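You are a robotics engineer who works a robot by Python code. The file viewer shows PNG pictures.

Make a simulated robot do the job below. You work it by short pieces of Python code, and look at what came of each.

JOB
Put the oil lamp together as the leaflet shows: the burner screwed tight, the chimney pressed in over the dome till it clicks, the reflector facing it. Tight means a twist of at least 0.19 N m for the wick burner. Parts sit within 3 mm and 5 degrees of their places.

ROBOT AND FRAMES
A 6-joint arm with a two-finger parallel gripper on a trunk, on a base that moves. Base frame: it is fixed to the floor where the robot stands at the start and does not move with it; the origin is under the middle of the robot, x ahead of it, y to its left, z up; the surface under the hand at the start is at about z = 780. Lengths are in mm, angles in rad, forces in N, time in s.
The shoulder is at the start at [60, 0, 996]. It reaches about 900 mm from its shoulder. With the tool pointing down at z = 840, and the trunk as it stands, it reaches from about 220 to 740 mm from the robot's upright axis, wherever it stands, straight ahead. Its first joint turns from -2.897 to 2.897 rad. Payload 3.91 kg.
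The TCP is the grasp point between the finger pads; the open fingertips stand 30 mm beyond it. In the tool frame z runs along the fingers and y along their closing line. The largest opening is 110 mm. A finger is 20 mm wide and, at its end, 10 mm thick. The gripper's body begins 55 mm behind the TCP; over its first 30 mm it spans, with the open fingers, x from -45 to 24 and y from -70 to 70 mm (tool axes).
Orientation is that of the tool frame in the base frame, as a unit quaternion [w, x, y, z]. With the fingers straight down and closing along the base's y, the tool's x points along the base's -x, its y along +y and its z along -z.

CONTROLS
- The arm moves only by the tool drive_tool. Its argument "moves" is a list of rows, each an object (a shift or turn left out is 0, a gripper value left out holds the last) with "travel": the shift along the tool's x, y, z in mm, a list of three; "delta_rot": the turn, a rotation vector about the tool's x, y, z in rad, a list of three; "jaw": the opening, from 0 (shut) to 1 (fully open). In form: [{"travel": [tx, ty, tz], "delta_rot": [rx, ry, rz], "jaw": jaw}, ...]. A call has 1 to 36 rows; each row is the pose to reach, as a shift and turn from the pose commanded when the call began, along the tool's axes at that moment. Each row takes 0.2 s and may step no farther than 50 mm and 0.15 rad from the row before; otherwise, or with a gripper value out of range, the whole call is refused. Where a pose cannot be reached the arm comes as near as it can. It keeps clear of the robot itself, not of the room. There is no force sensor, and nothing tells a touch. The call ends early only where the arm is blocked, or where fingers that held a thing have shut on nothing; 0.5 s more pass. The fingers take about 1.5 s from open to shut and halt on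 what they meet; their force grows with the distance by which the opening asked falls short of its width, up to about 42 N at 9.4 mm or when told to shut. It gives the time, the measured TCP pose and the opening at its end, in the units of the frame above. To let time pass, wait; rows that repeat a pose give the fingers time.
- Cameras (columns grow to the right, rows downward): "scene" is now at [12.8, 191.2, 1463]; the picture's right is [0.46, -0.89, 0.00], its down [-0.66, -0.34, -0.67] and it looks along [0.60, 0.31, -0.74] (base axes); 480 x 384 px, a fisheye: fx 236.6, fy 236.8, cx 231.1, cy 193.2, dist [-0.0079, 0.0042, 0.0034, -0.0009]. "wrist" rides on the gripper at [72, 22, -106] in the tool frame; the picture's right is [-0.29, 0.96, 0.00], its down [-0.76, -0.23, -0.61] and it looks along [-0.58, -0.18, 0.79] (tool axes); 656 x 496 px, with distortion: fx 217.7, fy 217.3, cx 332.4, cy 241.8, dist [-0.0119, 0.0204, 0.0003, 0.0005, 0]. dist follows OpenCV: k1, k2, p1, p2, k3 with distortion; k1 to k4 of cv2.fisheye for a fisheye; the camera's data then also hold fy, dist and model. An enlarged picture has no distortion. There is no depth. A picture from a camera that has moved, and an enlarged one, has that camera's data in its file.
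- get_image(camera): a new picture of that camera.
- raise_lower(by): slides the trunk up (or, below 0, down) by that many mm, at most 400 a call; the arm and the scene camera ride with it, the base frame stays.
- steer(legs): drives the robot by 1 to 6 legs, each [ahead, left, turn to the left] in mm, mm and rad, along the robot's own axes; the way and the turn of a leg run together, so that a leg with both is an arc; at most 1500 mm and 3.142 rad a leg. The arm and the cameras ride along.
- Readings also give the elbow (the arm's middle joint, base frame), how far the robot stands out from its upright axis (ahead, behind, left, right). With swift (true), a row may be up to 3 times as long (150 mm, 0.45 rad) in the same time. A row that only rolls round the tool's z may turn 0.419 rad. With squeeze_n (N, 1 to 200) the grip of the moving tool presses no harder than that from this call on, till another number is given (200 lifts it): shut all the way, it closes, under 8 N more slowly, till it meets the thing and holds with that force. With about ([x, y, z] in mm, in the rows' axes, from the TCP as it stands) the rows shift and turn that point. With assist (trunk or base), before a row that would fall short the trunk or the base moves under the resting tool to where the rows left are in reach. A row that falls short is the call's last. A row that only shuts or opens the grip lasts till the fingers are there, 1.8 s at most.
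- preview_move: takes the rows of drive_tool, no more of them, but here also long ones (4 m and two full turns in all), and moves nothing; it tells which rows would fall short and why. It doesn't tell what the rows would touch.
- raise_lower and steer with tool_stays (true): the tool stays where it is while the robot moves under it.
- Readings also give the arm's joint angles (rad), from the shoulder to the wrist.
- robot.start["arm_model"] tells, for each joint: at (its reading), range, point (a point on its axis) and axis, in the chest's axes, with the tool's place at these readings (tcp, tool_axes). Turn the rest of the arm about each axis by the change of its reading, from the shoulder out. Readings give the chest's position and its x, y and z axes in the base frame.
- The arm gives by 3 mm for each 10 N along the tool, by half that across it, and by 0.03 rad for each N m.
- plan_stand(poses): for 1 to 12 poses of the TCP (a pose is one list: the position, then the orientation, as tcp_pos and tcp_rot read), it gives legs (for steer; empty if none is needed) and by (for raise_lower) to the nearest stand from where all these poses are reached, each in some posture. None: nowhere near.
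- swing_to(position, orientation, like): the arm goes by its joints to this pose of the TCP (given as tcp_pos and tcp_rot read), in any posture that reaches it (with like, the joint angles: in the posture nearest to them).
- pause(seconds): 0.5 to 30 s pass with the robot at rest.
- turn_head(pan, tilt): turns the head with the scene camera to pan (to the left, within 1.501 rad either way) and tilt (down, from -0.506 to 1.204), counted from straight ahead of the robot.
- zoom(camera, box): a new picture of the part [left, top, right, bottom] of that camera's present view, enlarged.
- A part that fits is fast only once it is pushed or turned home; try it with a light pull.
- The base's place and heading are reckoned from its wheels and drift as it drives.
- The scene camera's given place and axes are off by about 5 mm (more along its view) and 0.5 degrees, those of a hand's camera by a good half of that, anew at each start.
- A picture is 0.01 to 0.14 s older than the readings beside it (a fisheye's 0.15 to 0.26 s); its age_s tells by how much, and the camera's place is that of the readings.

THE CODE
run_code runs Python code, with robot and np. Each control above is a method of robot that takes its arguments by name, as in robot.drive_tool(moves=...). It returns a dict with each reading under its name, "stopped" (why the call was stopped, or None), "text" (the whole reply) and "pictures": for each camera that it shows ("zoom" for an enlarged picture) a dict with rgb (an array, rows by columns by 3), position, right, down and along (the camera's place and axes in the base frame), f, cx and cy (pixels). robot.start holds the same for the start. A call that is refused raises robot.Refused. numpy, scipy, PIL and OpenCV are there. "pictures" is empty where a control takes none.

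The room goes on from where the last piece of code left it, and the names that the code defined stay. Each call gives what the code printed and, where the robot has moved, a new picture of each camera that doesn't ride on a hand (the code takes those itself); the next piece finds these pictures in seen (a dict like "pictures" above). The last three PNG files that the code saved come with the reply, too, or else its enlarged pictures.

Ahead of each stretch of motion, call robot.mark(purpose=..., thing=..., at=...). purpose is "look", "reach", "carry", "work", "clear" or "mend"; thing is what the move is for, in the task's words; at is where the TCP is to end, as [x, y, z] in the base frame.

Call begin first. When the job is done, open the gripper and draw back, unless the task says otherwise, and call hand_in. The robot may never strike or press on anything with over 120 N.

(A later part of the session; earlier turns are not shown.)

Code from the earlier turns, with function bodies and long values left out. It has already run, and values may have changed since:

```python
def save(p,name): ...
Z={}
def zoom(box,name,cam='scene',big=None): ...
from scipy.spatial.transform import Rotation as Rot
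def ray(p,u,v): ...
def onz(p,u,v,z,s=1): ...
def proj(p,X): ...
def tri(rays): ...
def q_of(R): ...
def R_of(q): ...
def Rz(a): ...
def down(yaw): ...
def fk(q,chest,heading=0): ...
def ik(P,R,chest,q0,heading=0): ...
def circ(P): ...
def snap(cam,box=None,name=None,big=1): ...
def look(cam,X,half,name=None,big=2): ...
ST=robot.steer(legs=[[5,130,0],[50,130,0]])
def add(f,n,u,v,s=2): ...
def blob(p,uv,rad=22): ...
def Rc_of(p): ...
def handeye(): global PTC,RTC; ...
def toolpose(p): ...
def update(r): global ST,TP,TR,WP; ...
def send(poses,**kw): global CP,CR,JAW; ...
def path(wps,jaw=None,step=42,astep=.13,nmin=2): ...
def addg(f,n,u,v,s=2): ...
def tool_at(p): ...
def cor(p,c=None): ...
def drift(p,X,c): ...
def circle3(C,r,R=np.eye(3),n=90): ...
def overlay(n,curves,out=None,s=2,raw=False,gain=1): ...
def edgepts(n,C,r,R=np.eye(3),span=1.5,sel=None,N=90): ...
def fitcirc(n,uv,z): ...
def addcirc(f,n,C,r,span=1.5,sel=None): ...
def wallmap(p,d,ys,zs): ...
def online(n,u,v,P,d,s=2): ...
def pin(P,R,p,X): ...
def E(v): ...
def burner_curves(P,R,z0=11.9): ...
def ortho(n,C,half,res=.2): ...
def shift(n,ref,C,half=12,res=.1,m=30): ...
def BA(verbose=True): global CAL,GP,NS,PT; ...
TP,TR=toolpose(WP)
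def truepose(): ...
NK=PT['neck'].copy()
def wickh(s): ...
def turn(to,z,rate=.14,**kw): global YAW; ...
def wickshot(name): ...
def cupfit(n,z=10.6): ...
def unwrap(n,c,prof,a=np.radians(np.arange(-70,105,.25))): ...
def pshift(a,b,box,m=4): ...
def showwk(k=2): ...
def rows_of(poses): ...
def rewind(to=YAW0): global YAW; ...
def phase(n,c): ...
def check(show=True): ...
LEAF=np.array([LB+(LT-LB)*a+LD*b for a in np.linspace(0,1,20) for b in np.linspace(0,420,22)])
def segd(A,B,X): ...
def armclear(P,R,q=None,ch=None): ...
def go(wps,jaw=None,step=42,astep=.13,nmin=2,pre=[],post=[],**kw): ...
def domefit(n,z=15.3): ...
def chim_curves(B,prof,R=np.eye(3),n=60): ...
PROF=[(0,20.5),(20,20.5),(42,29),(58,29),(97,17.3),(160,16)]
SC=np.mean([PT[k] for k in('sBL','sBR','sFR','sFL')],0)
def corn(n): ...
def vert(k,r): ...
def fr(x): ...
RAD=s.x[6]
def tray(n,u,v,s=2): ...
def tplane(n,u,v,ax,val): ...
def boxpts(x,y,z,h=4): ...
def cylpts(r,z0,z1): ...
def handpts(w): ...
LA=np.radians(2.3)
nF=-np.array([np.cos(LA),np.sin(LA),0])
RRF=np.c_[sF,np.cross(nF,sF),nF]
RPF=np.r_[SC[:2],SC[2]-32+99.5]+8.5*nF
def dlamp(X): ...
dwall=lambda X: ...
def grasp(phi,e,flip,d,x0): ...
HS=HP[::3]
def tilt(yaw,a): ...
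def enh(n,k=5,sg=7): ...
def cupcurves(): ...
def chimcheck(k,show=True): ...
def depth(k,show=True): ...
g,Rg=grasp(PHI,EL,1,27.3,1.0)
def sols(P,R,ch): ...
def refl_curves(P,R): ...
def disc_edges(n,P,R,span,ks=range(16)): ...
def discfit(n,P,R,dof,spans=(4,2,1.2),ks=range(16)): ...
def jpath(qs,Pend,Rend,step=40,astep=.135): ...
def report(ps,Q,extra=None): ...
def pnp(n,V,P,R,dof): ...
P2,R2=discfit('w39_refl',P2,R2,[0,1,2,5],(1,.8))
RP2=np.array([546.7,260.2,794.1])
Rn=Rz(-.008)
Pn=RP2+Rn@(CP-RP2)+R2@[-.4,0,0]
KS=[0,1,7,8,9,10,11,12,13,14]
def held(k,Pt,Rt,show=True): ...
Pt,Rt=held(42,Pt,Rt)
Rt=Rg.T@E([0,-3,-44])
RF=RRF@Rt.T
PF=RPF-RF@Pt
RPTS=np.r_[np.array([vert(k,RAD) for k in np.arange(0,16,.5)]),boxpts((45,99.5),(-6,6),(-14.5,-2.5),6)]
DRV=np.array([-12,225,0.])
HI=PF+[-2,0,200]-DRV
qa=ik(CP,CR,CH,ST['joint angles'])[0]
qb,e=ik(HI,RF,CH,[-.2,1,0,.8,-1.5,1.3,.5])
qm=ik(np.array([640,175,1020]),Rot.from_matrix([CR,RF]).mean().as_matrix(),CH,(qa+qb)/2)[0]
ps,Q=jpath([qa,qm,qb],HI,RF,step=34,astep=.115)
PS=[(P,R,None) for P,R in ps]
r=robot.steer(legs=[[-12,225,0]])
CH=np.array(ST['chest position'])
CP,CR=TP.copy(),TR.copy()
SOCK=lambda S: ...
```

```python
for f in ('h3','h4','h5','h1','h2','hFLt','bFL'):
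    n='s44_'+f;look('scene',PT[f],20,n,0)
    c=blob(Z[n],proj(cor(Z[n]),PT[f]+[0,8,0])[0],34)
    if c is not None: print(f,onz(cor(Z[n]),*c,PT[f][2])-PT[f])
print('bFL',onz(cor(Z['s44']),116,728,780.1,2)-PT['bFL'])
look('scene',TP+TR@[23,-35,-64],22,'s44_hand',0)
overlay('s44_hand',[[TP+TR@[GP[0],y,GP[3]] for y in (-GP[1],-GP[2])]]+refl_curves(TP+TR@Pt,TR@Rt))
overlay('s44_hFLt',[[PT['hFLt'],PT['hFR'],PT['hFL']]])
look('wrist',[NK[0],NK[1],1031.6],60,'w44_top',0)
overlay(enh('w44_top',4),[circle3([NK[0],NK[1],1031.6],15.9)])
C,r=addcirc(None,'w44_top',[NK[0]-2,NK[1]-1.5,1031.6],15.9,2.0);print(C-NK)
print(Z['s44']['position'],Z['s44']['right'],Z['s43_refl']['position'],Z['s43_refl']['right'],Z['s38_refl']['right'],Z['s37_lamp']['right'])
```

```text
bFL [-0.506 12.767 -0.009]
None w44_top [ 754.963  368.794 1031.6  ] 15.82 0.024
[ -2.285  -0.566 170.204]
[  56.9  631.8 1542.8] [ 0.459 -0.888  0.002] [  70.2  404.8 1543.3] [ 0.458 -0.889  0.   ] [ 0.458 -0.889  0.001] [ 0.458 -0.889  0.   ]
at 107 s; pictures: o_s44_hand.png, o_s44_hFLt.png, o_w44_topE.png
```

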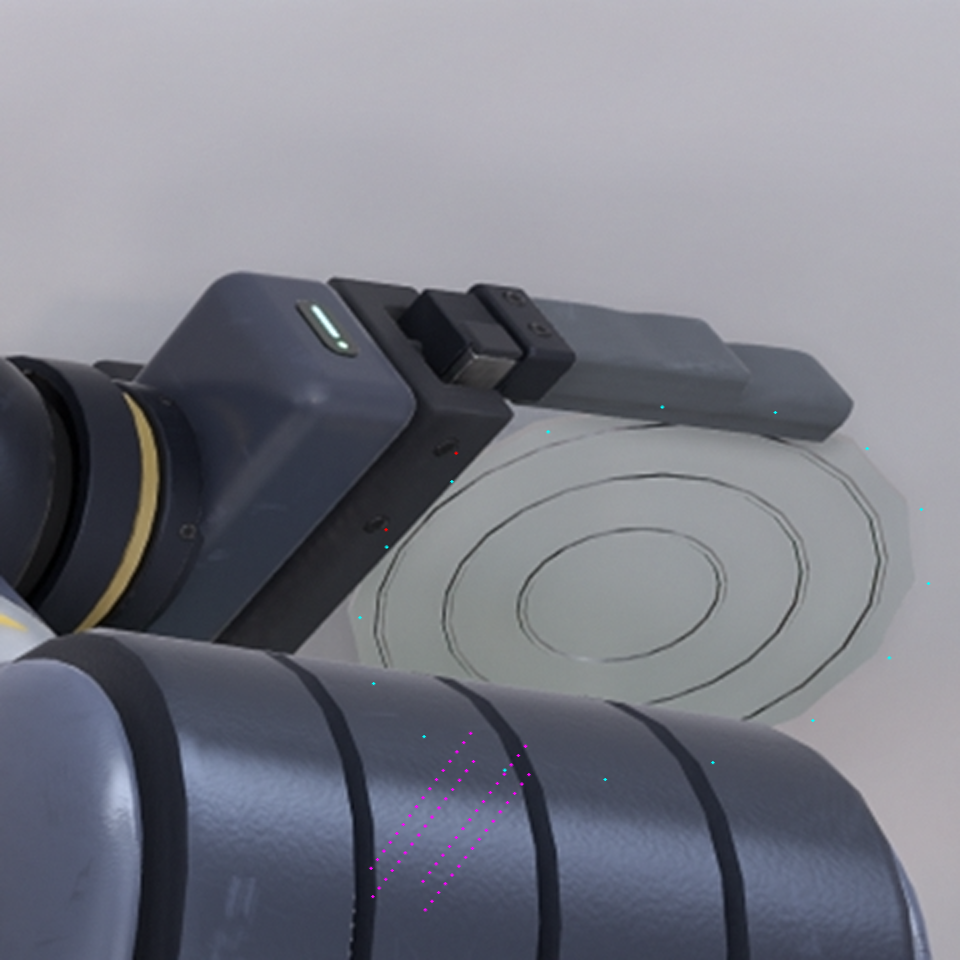

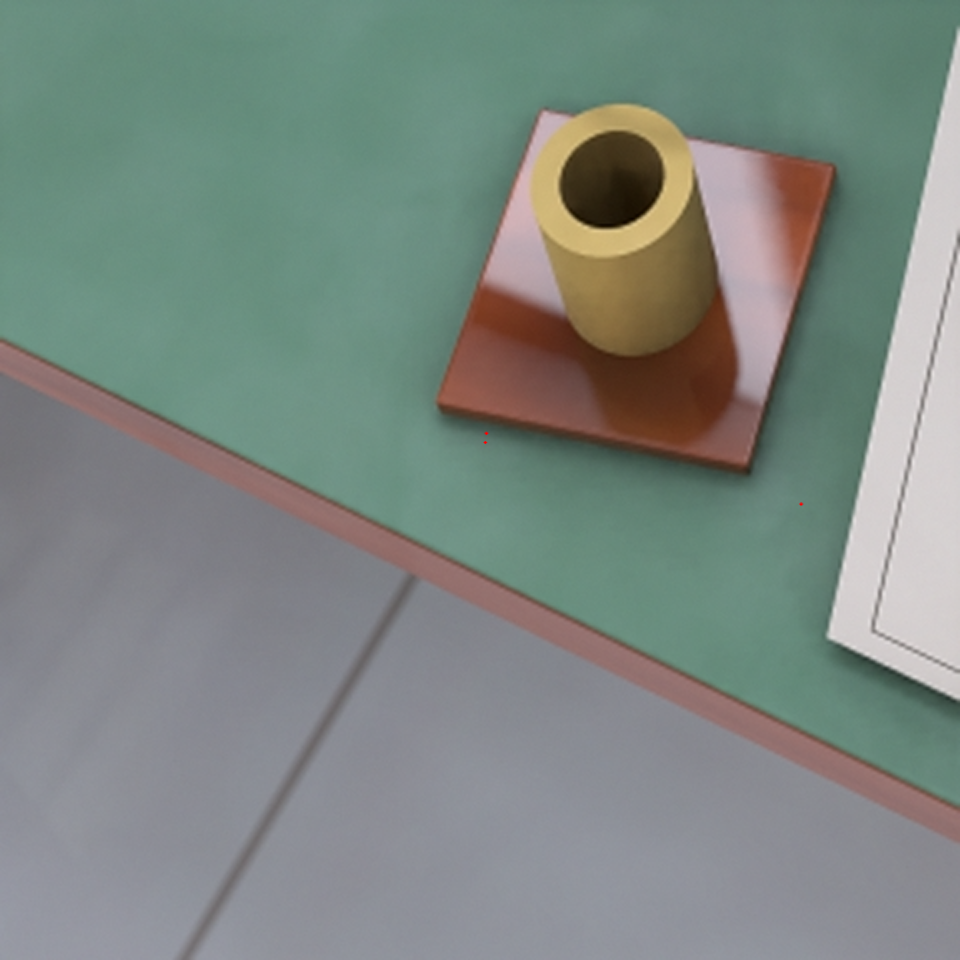

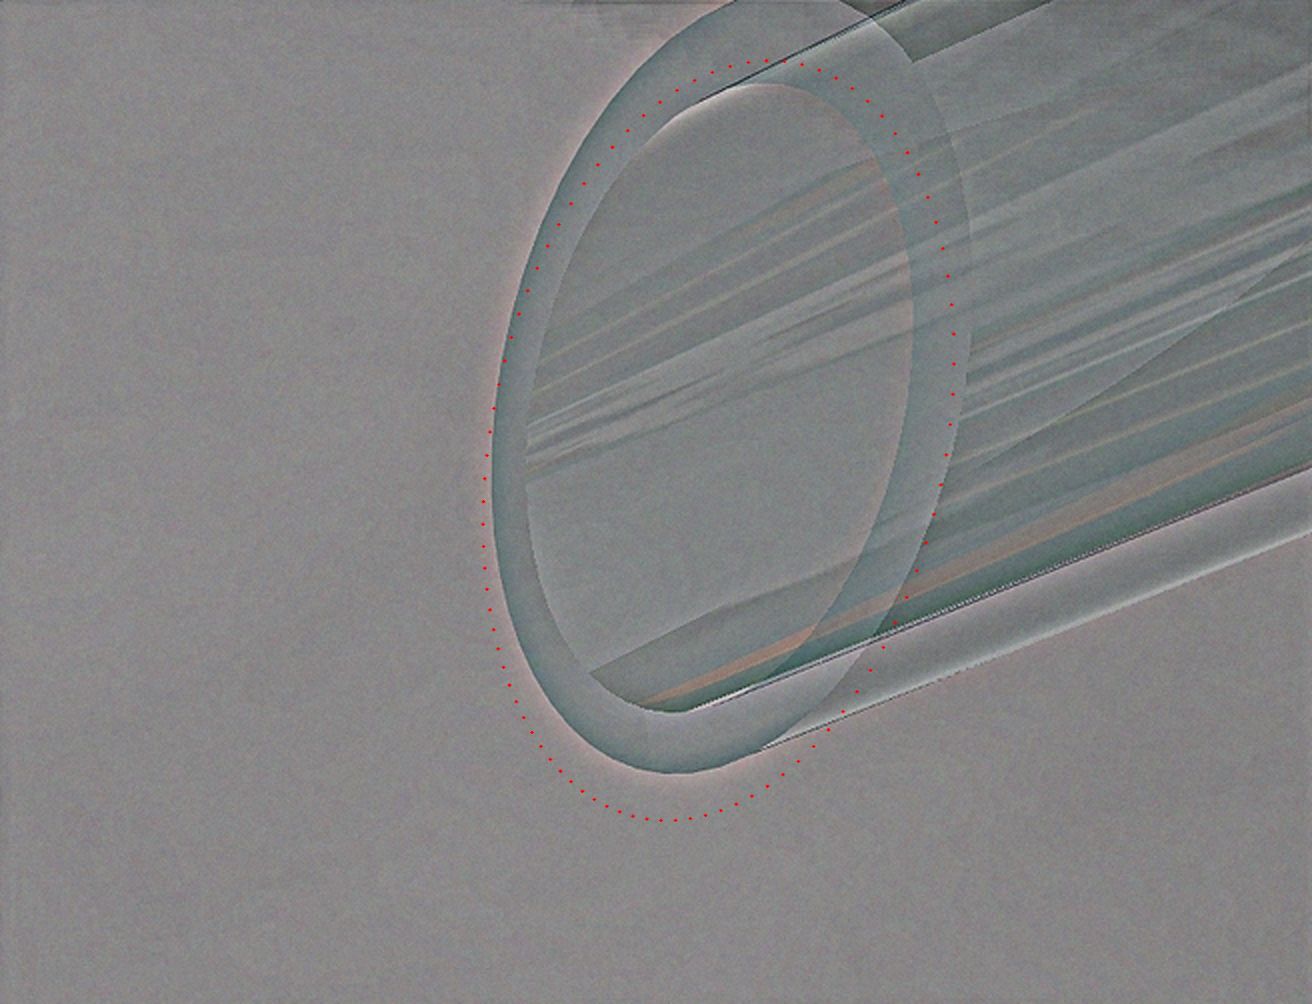

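```python
r=robot.pause(seconds=.5);update(r);print(TP,TP-CP,r['chest position'],r['chest axes'])
for f in ('h3','h4','h5'):
    n='s45_'+f;look('scene',PT[f],20,n,0)
    c=blob(Z[n],proj(cor(Z[n]),PT[f])[0],30)
    if c is not None: print(f,onz(cor(Z[n]),*c,PT[f][2])-PT[f])
look('scene',PT['bFL']+[20,0,0],30,'s45',0);overlay('s45',[[PT['bFL']]])
look('wrist',[NK[0],NK[1],1031.6],60,'w45_top',0)
overlay(enh('w45_top',4),[circle3([NK[0],NK[1],1031.6],15.9)])
C,r=addcirc(None,'w45_top',[NK[0]-1,NK[1]-.5,1031.6],15.9,2.0);print(C-NK)
```

```text
[ 799.788  399.174 1129.75 ] [ 1.556 -0.11  -0.557] [42.7, 437.6, 1075.8] [[1.0, 0.0007, -0.0013], [-0.0007, 1.0, -0.0008], [0.0013, 0.0008, 1.0]]
h4 [-1.064 -0.803  0.   ]
None w45_top [ 755.813  368.915 1031.6  ] 15.66 0.04
[ -1.435  -0.445 170.204]
at 107 s; pictures: scene, o_s45.png, o_w45_topE.png
```

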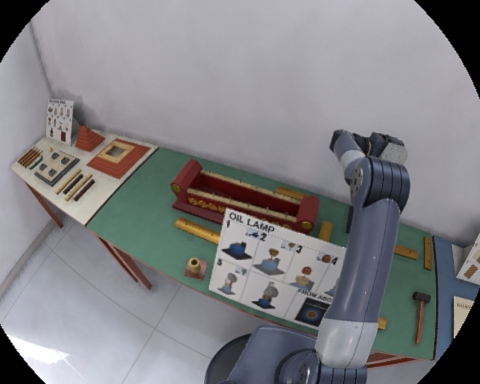

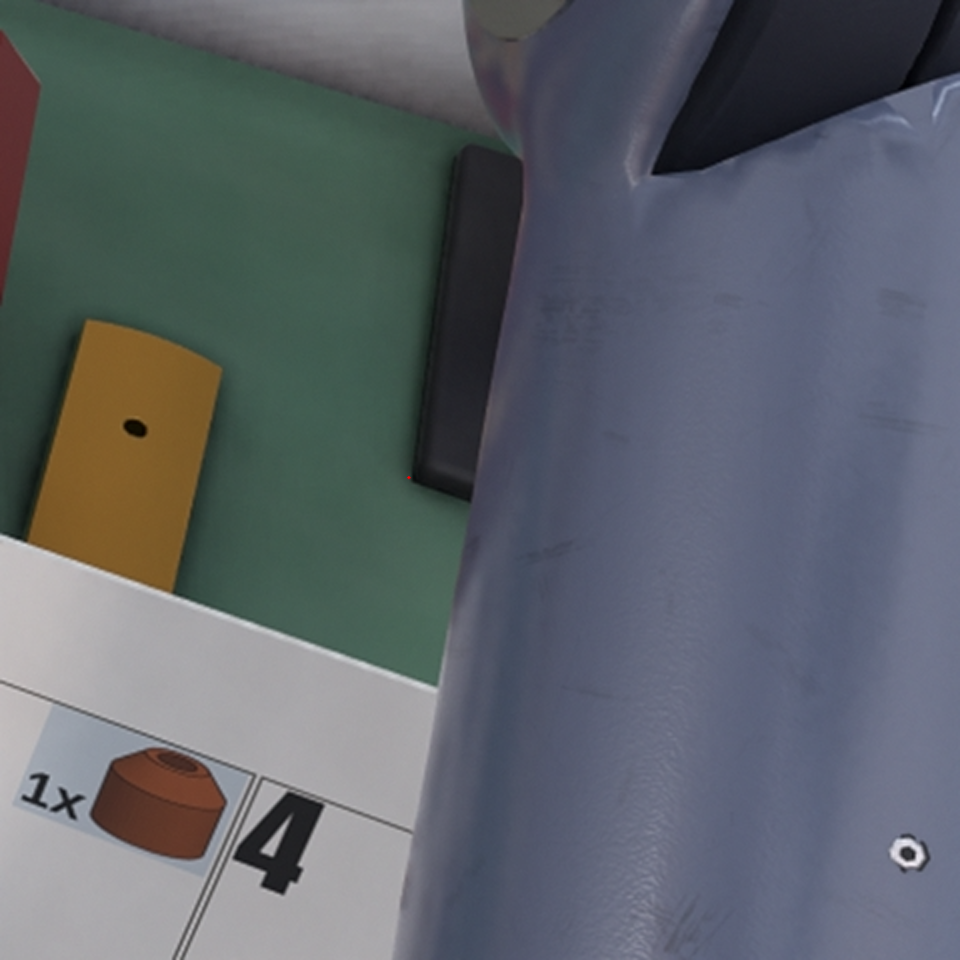

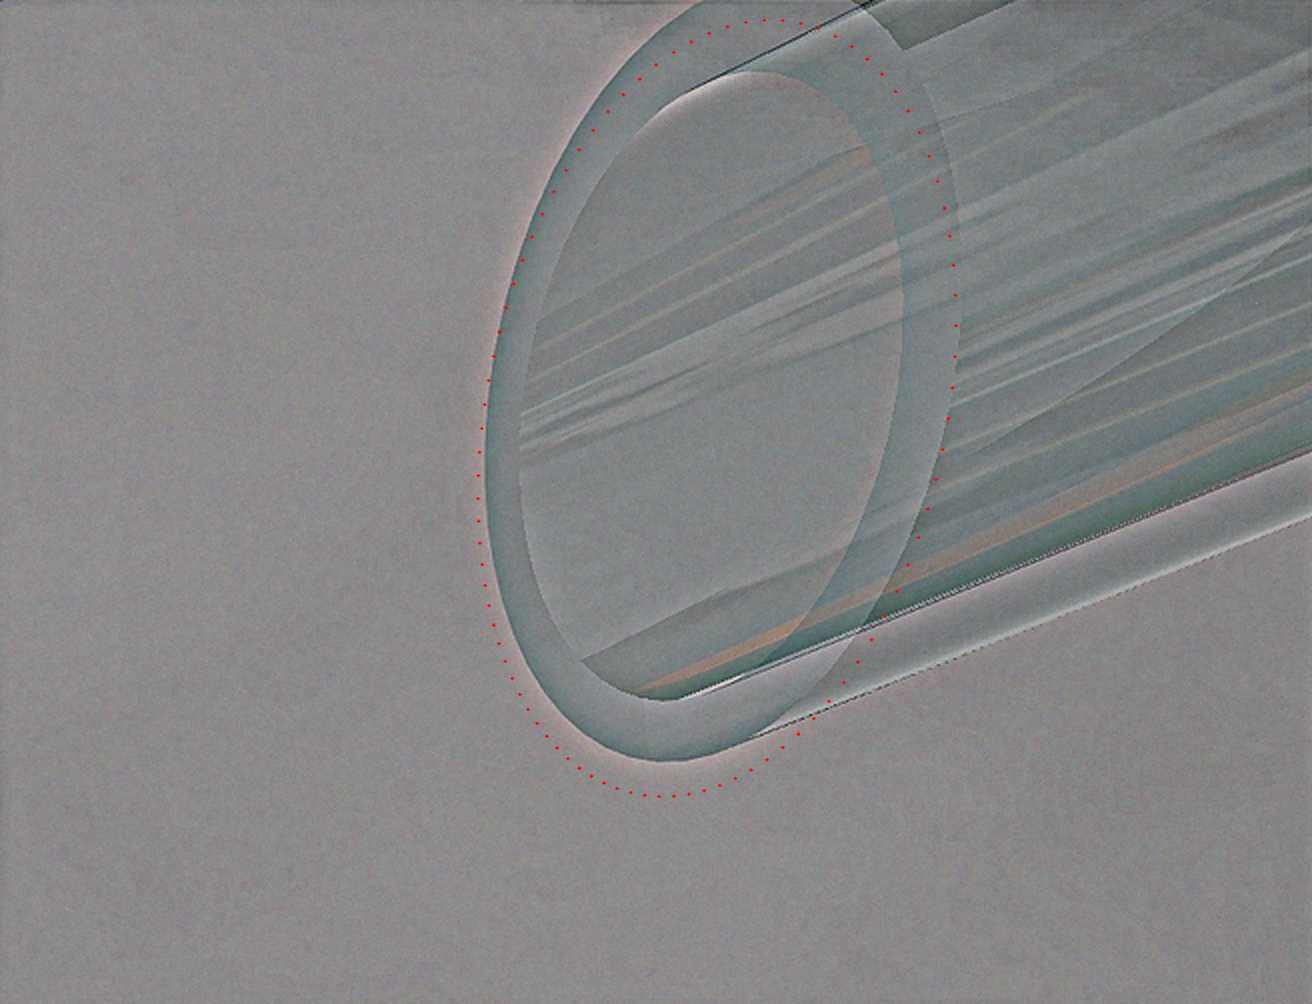

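```python
CP,CR=(CP+2*TP)/3,TR.copy();OFF=np.array([-1,-.8,0])
go([(PF+OFF+[0,0,42],RF)],step=28)
TIP=lambda P,R:np.array([P+R@[98.3,y,z] for y in(-6,6) for z in(-2.5,-14.5)])
look('wrist',SC+[0,0,12],50,'w46_sock',0)
overlay('w46_sock',[SOCK(SC+OFF),TIP(TP+TR@Pt,TR@Rt)],gain=2)
snap('wrist',None,'w46',1.5)
look('scene',[760,450,930],55,'s46',2)
```

```text
t 109.0 stopped None tcp [799.828 397.398 973.718] err [-0.104  0.43   1.173] rot err [-0.0069, 0.0, 0.0007] grip 98.0 q [-0.225, 1.309, 0.0, 0.803, -1.588, 1.283, 0.593] chest [42.8, 437.5, 1075.8]
at 109 s; pictures: scene, o_w46_sock.png, w46.png, s46.png
```

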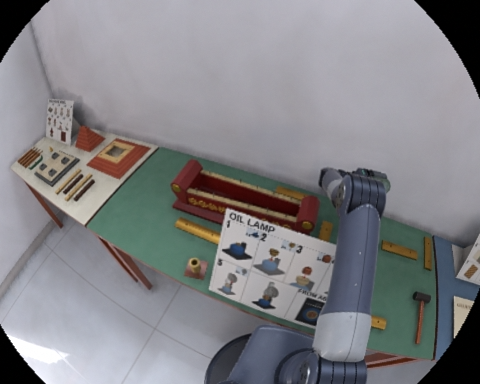

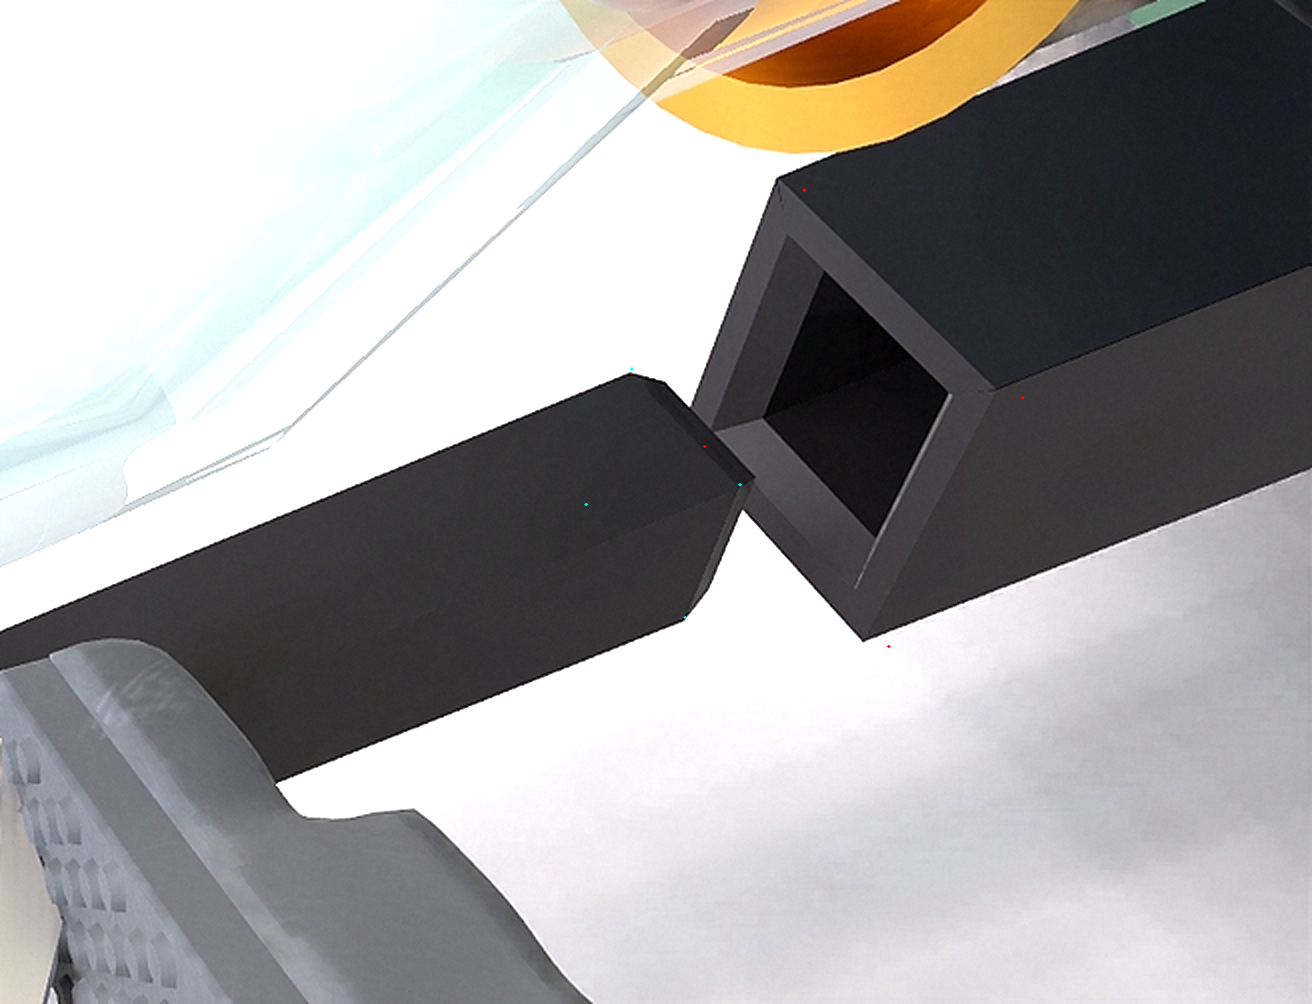

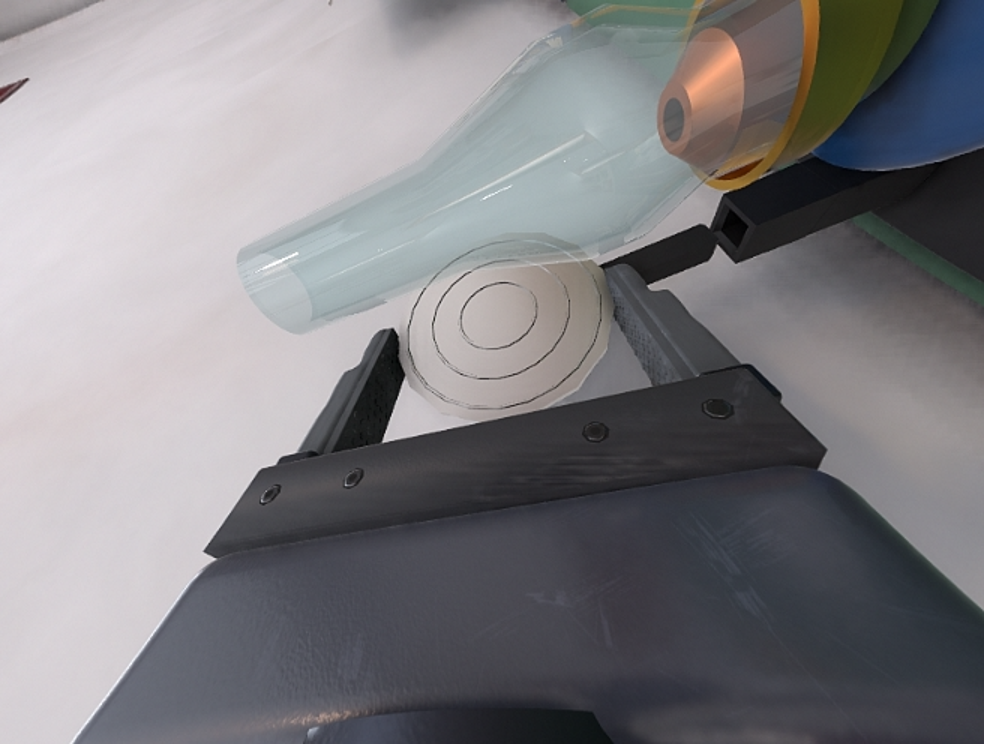

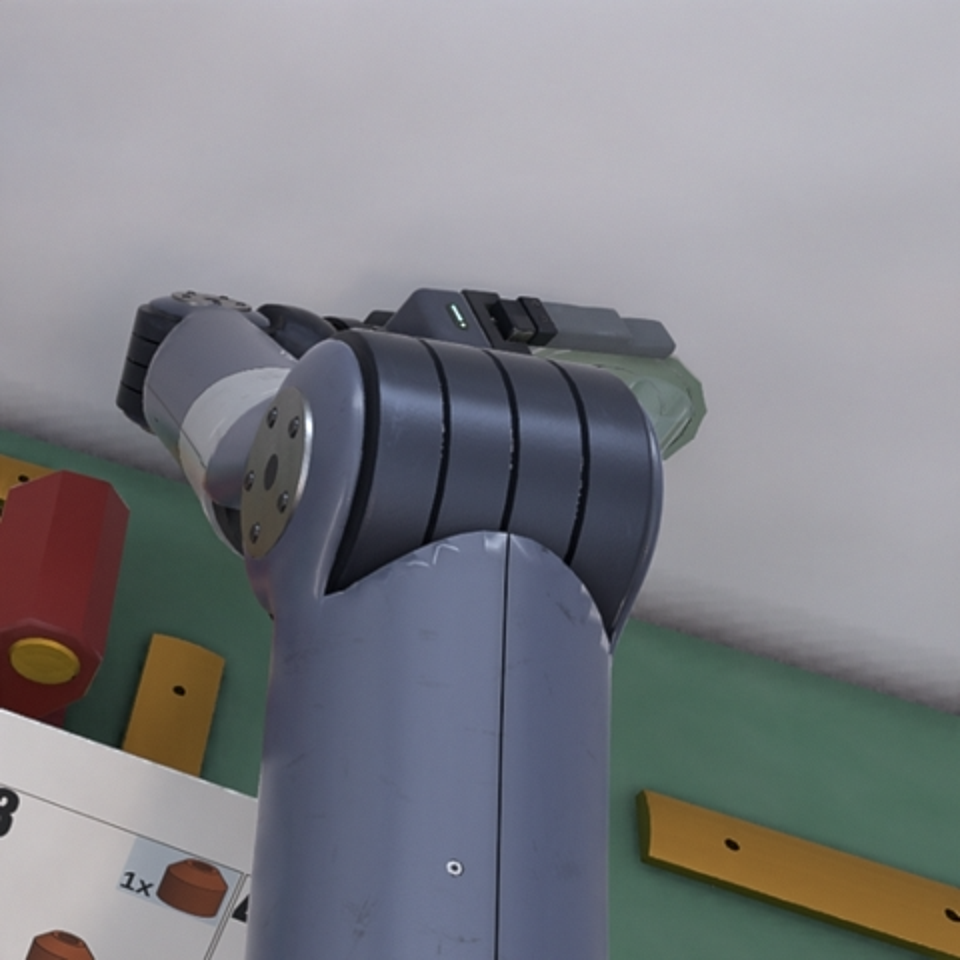

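```python
look('wrist',[NK[0],NK[1],888],70,'w46_cup',0);look('wrist',[NK[0],NK[1],1031],45,'w46_top',0)
pw=cor(Z['w46_sock']);obs=np.array([(863,641),(779,178),(993,390)]);S3=SOCK(SC)[[0,2,3]]
for z in (0,1,2,3):
    print(z,'socket',np.mean([onz(pw,*uv,SC[2]+z,2) for uv in obs]-S3,0))
Cc,rc=addcirc(None,'w46_cup',[NK[0]-1.8,NK[1]-2,884.9],26.2,1.5,sel=lambda a:(a>30)&(a<190));print('cup',Cc-[NK[0],NK[1],883.4],rc)
Ct,rt=addcirc(None,enh('w46_top',3),[NK[0]-1.8,NK[1]-2,1033.1],15.8,1.5);print('top',Ct-[NK[0],NK[1],1031.6],rt)
o=pw['position'];print('cam',o,'cup scaled',o+(Cc-o)*26.19/rc-[NK[0],NK[1],883.4])
overlay('w46_cup',[circle3(Cc,rc),circle3(Cc,rc*22.9/26.2)]);overlay('w46_topE',[circle3([NK[0]-1.8,NK[1]-2,1033.1],15.8)])
print('stem tip',TP+TR@(Pt+Rt@[99.5,0,-8.5])-SC,'axis',TR@Rt[:,0])
```

```text
0 socket [ 0.142 -2.86   0.   ]
1 socket [-1.113 -2.014  1.   ]
2 socket [-2.368 -1.169  2.   ]
3 socket [-3.623 -0.324  3.   ]
None w46_cup [755.174 368.991 884.9  ] 25.94 0.024
cup [-2.074 -0.369  1.5  ] 25.9384487060682
None w46_topE [ 756.166  367.022 1033.1  ] 14.8 0.195
top [-1.082 -2.338  1.5  ] 14.797043159472004
cam [687.472 458.904 961.373] cup scaled [-1.417 -1.241  0.758]
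stem tip [-1.085 -1.066 11.353] axis [-0.    -0.007 -1.   ]
at 109 s; pictures: o_w46_cup.png, o_w46_topE.png
```

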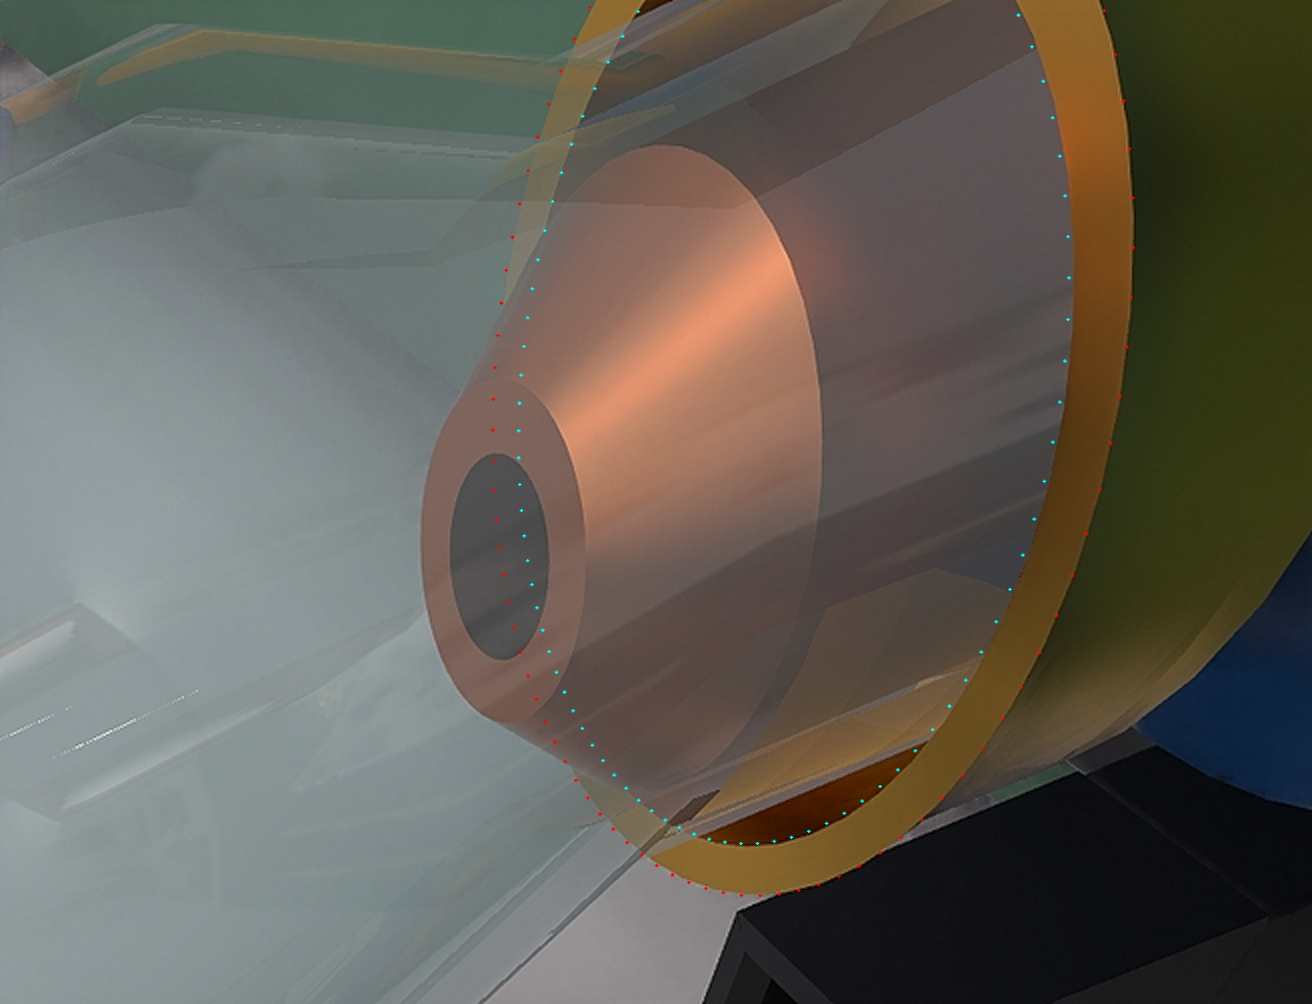

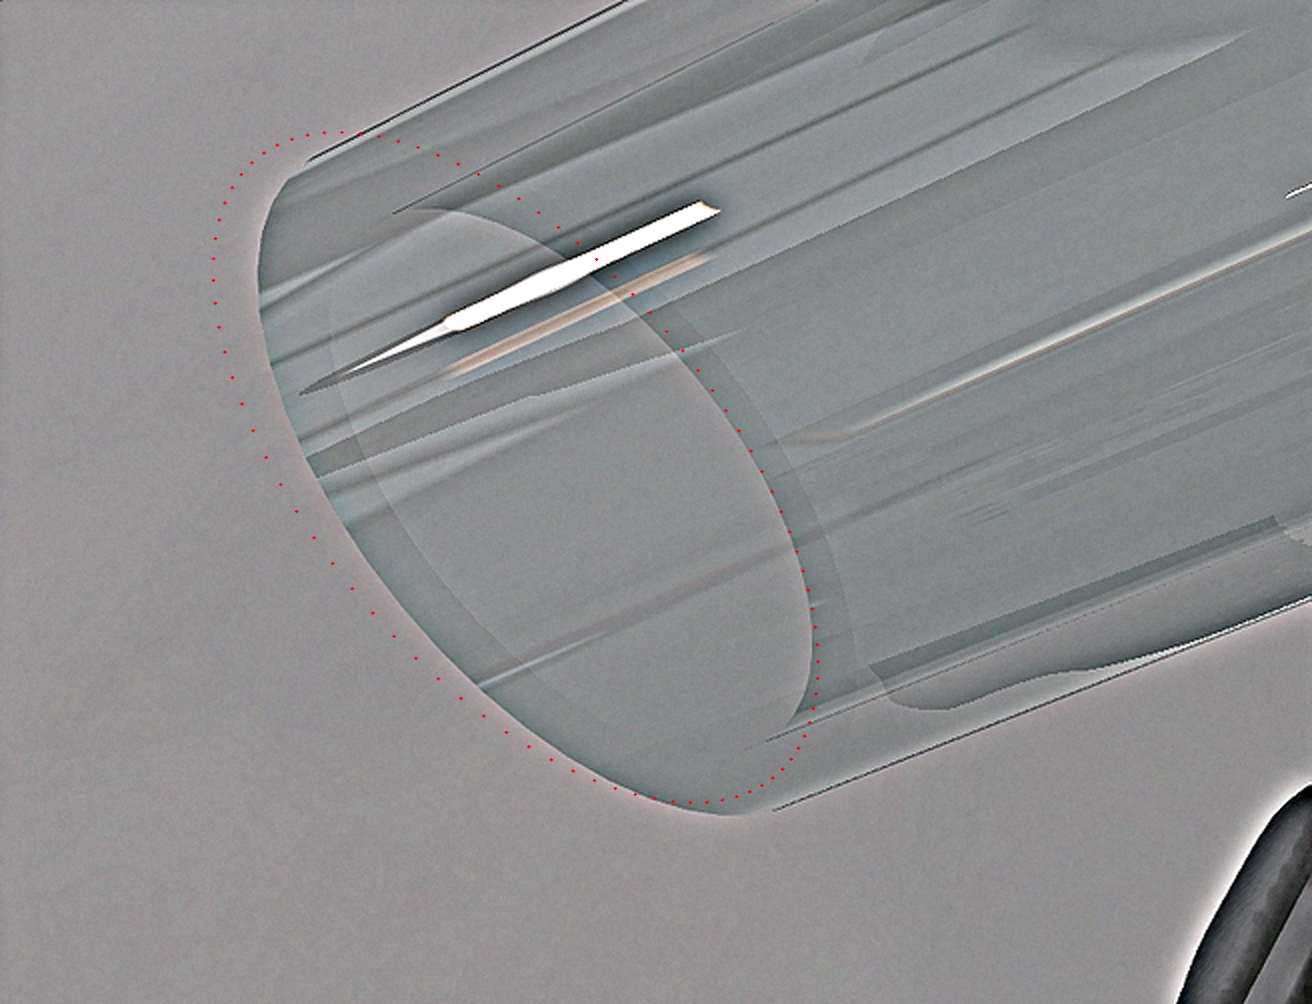

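```python
look('scene',[690,590,960],26,'s46_red',2)
for lab,obs in dict(topFarL=[('s31_red',455,195,2),('s46',63,470,2)],topFarR=[('s31_red',530,215,2),('s46',107,480,2)],sideFar=[('s31_red',571,264,2),('s46',130,510,2)]).items():
    print(lab,tri([ray(corn(n),(u+.5)/s-.5,(v+.5)/s-.5) for n,u,v,s in obs]))
W=TP-TR[:,2]*205;J=fk(ST['joint angles'],np.array(ST['chest position']))[2];fa=(J[5]-J[4])/np.linalg.norm(J[5]-J[4]);ax=np.cross(fa,TR[:,2]);ax/=np.linalg.norm(ax);print(W,J[5],fa,ax)
RW=np.c_[fa,np.cross(ax,fa),ax];RFa=np.c_[ax,np.cross(fa,ax),fa]
overlay('s46_red',[circle3(W+ax*30,25,RW),circle3(W-ax*30,25,RW),circle3(W-fa*60,30,RFa)])
```

```text
topFarL (array([679.302, 620.487, 922.491]), [np.float64(0.29163242415697344), np.float64(0.29163242415705587)])
topFarR (array([682.987, 595.849, 922.091]), [np.float64(0.22102109309522083), np.float64(0.22102109309517282)])
sideFar (array([676.076, 578.268, 913.089]), [np.float64(0.5222738074986576), np.float64(0.522273807498631)])
[ 705.662  577.523 1000.418] [ 703.356  574.274 1000.684] [ 0.836  0.192 -0.515] [-0.498 -0.133 -0.857]
at 109 s; pictures: s46_red.png, o_s46_red.png
```

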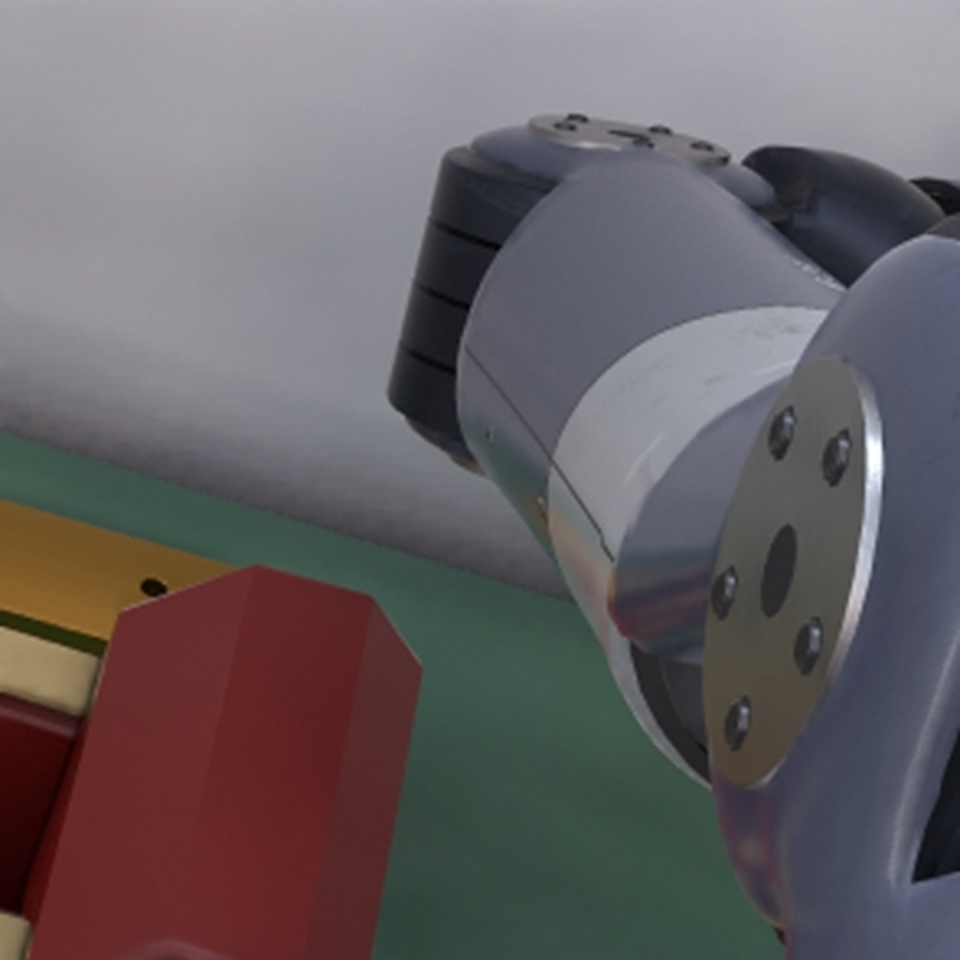

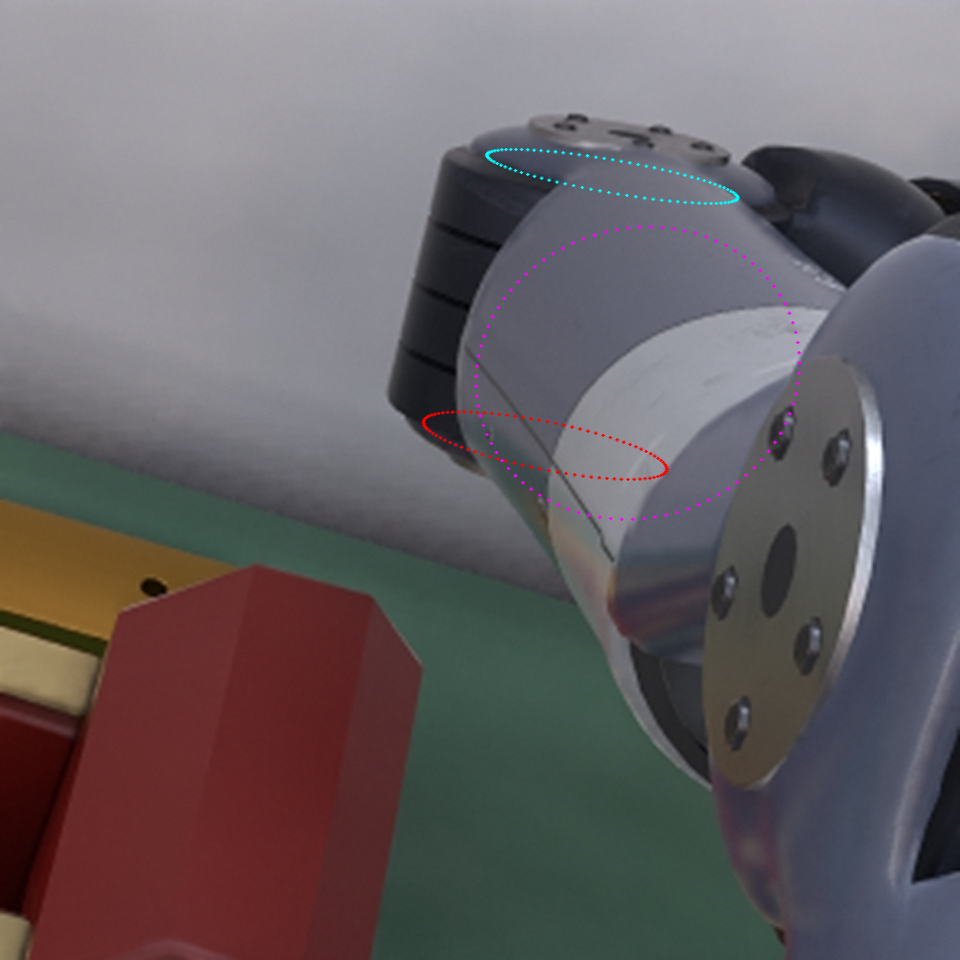

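```python
pa,pb=cor(Z['s31_red']),cor(Z['s46_red'])
dh=onz(pa,242,172,792.5,2)-onz(pb,152,587,792.5,2);print(dh,onz(pa,691,601,792.5,2)-onz(cor(Z['s46']),178,690,792.5,2))
pb['position']=pb['position']+dh;K={}
for lab,a,b in (('L',(455,195),(257,564)),('R',(530,215),(373,596)),('S',(571,264),(423,666)),('LL',(369,235),(120,611))):
    K[lab],e=tri([ray(pa,(a[0]+.5)/2-.5,(a[1]+.5)/2-.5),ray(pb,(b[0]+.5)/2-.5,(b[1]+.5)/2-.5)]);print(lab,K[lab],e)
def redpts(K):
    e=np.concatenate([np.linspace(K[a],K[b],15) for a,b in(('LL','L'),('L','R'),('R','S'))]);return np.concatenate([e+[-t,-.058*t,0] for t in np.arange(0,110,2.)])
RD2=redpts(K)
def wristclear(P,R):
    q,_=ik(P,R,CH,ST['joint angles']);J=fk(q,CH)[2];fa=(J[5]-J[4])/np.linalg.norm(J[5]-J[4]);ax=np.cross(fa,R[:,2]);ax/=np.linalg.norm(ax)
    D=RD2-J[5];a=abs(D@ax);r=np.sqrt((D**2).sum(1)-a**2)
    return round(np.hypot(np.maximum(a-38,0),np.maximum(r-33,0)).min(),1),round(segd(J[4],J[5],RD2)-34,1)
for h in (0,4,8,12): print('short by',h,wristclear(PF+[0,0,h],RF))
for ang in (2.5,4,6):
    Q_=Rot.from_rotvec(-nF*np.radians(ang)).as_matrix();P_,R_=RPF+Q_@(PF-RPF)+[0,0,-2],Q_@RF
    Y=handpts(103.6)@R_.T+P_;print(ang,wristclear(P_,R_),'lamp',dlamp(Y).min().round(1),dlamp(Y[Y[:,2]>885]).min().round(1))
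```

```text
[-7.252 94.213  0.   ] [0.453 1.061 0.   ]
L [998.445 712.593 599.456] [np.float64(0.2524724604508487), np.float64(0.25247246045099053)]
R [995.844 673.152 605.863] [np.float64(0.36185561677304484), np.float64(0.36185561677319666)]
S [996.233 648.926 581.868] [np.float64(0.9365397270396509), np.float64(0.9365397270396058)]
LL [987.223 750.538 564.605] [np.float64(0.4333303257438667), np.float64(0.4333303257438914)]
short by 0 (np.float64(359.9), np.float64(372.2))
short by 4 (np.float64(363.2), np.float64(375.7))
short by 8 (np.float64(366.5), np.float64(379.2))
short by 12 (np.float64(369.8), np.float64(382.7))
2.5 (np.float64(366.0), np.float64(378.7)) lamp 3.7 19.4
4 (np.float64(370.7), np.float64(383.7)) lamp 3.9 18.6
6 (np.float64(377.1), np.float64(390.4)) lamp 4.7 17.5
at 109 s; pictures: none, as the robot has not moved
```

```python
pb=cor(Z['s46_red']);pb['position']=pb['position']+[.45,1.06,0];K={}
for lab,a,b in (('L',(455,195),(257,564)),('R',(530,215),(373,596)),('S',(571,264),(423,666)),('LL',(369,235),(120,611))):
    K[lab],e=tri([ray(pa,(a[0]+.5)/2-.5,(a[1]+.5)/2-.5),ray(pb,(b[0]+.5)/2-.5,(b[1]+.5)/2-.5)]);print(lab,K[lab],e)
RD2=redpts(K)
for h in (0,4,8,12): print('short by',h,wristclear(PF+[0,0,h],RF))
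for ang in (2.5,4,6):
    Q_=Rot.from_rotvec(-nF*np.radians(ang)).as_matrix();P_,R_=RPF+Q_@(PF-RPF)+[0,0,-2],Q_@RF
    Y=handpts(103.6)@R_.T+P_;print(ang,wristclear(P_,R_),'lamp',dlamp(Y).min().round(1),dlamp(Y[Y[:,2]>885]).min().round(1))
```

```text
L [681.218 620.97  921.192] [np.float64(0.1585010824719819), np.float64(0.15850108247224415)]
R [679.578 595.023 925.337] [np.float64(0.08631115726897683), np.float64(0.08631115726875228)]
S [679.888 579.082 909.49 ] [np.float64(0.28728285488145006), np.float64(0.2872828548813488)]
LL [673.76  645.924 898.336] [np.float64(0.6176073392751346), np.float64(0.6176073392752808)]
short by 0 (np.float64(1.2), np.float64(12.2))
short by 4 (np.float64(4.6), np.float64(15.2))
short by 8 (np.float64(8.0), np.float64(18.3))
short by 12 (np.float64(11.5), np.float64(21.5))
2.5 (np.float64(8.2), np.float64(18.2)) lamp 3.7 19.4
4 (np.float64(13.3), np.float64(22.9)) lamp 3.9 18.6
6 (np.float64(20.1), np.float64(29.4)) lamp 4.7 17.5
at 109 s; pictures: none, as the robot has not moved
```

```python
tip=CP+CR@(Pt+Rt@[99.5,0,-8.5]);Qx=E([5,0,0]);Pa,Ra=tip+Qx@(CP-tip)+[0,-.6,0],Qx@CR
robot.mark(purpose='carry',thing='reflector',at=(Pa-[0,0,33]).tolist())
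send([(Pa-[0,0,d],Ra,None) for d in (3,7,10,13,16)])
look('wrist',SC+[0,0,8],50,'w47_sock',0)
overlay('w47_sock',[SOCK(SC+[-1.1,-1.8,1]),TIP(TP+TR@Pt,TR@Rt),refl_curves(TP+TR@Pt,TR@Rt)[1]],gain=2)
```

```text
t 110.4 stopped None tcp [799.978 395.351 958.11 ] err [ 0.047 -0.5    1.438] rot err [-0.0023, -0.0026, 0.0004] grip 98.0 q [-0.222, 1.332, 0.0, 0.798, -1.59, 1.278, 0.618] chest [42.8, 437.4, 1075.8]
at 110 s; pictures: scene, o_w47_sock.png
```

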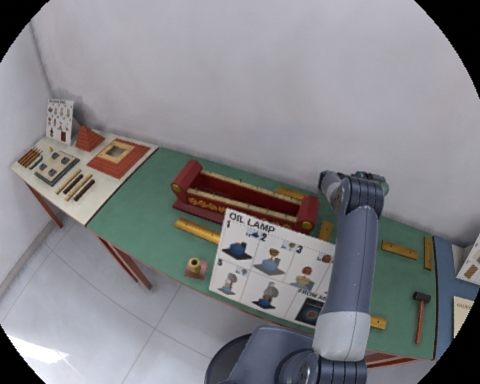

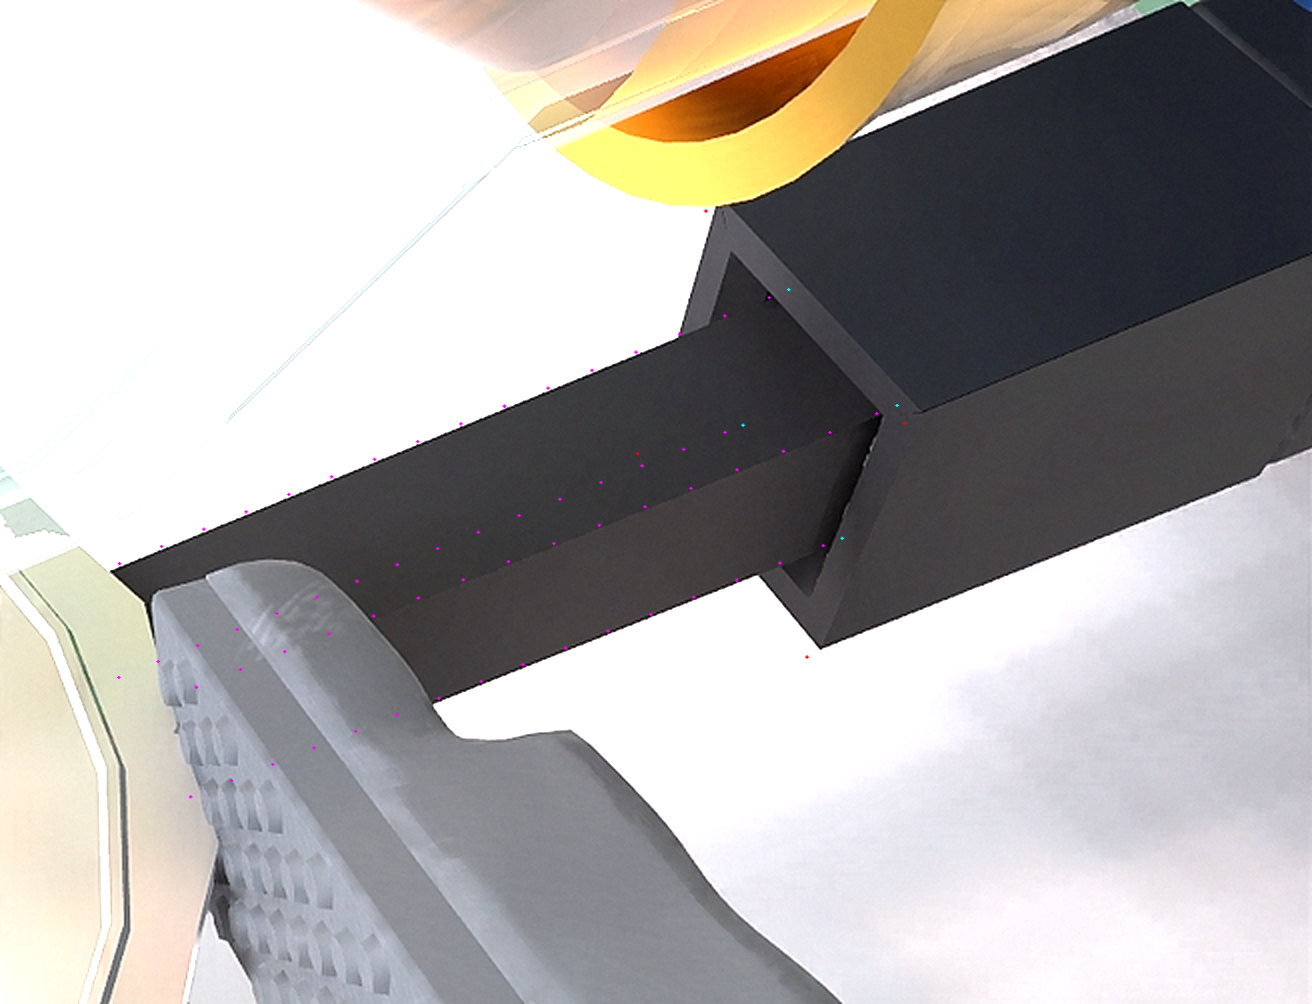

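```python
send([(Pa-[0,0,d],Ra,None) for d in (19,24,29,33,35)])
def sockshot(k):
    look('wrist',SC+[0,0,12],56,f'w{k}_sock',0)
    overlay(f'w{k}_sock',[SOCK(SC+[-1.1,-1.8,0]),refl_curves(TP+TR@Pt,TR@Rt)[0]],gain=1.6)
sockshot(48)
look('scene',[690,590,950],26,'s48_red',2)
print('depth',SC[2]-(TP+TR@(Pt+Rt@[99.5,0,-8.5]))[2])
```

```text
t 111.6 stopped None tcp [800.719 396.416 938.566] err [0.788 0.565 0.893] rot err [-0.0014, -0.0027, 0.0011] grip 98.0 q [-0.222, 1.375, 0.0, 0.773, -1.595, 1.278, 0.635] chest [42.8, 437.4, 1075.8]
depth 24.020483629319642
at 112 s; pictures: scene, o_w48_sock.png, s48_red.png
```

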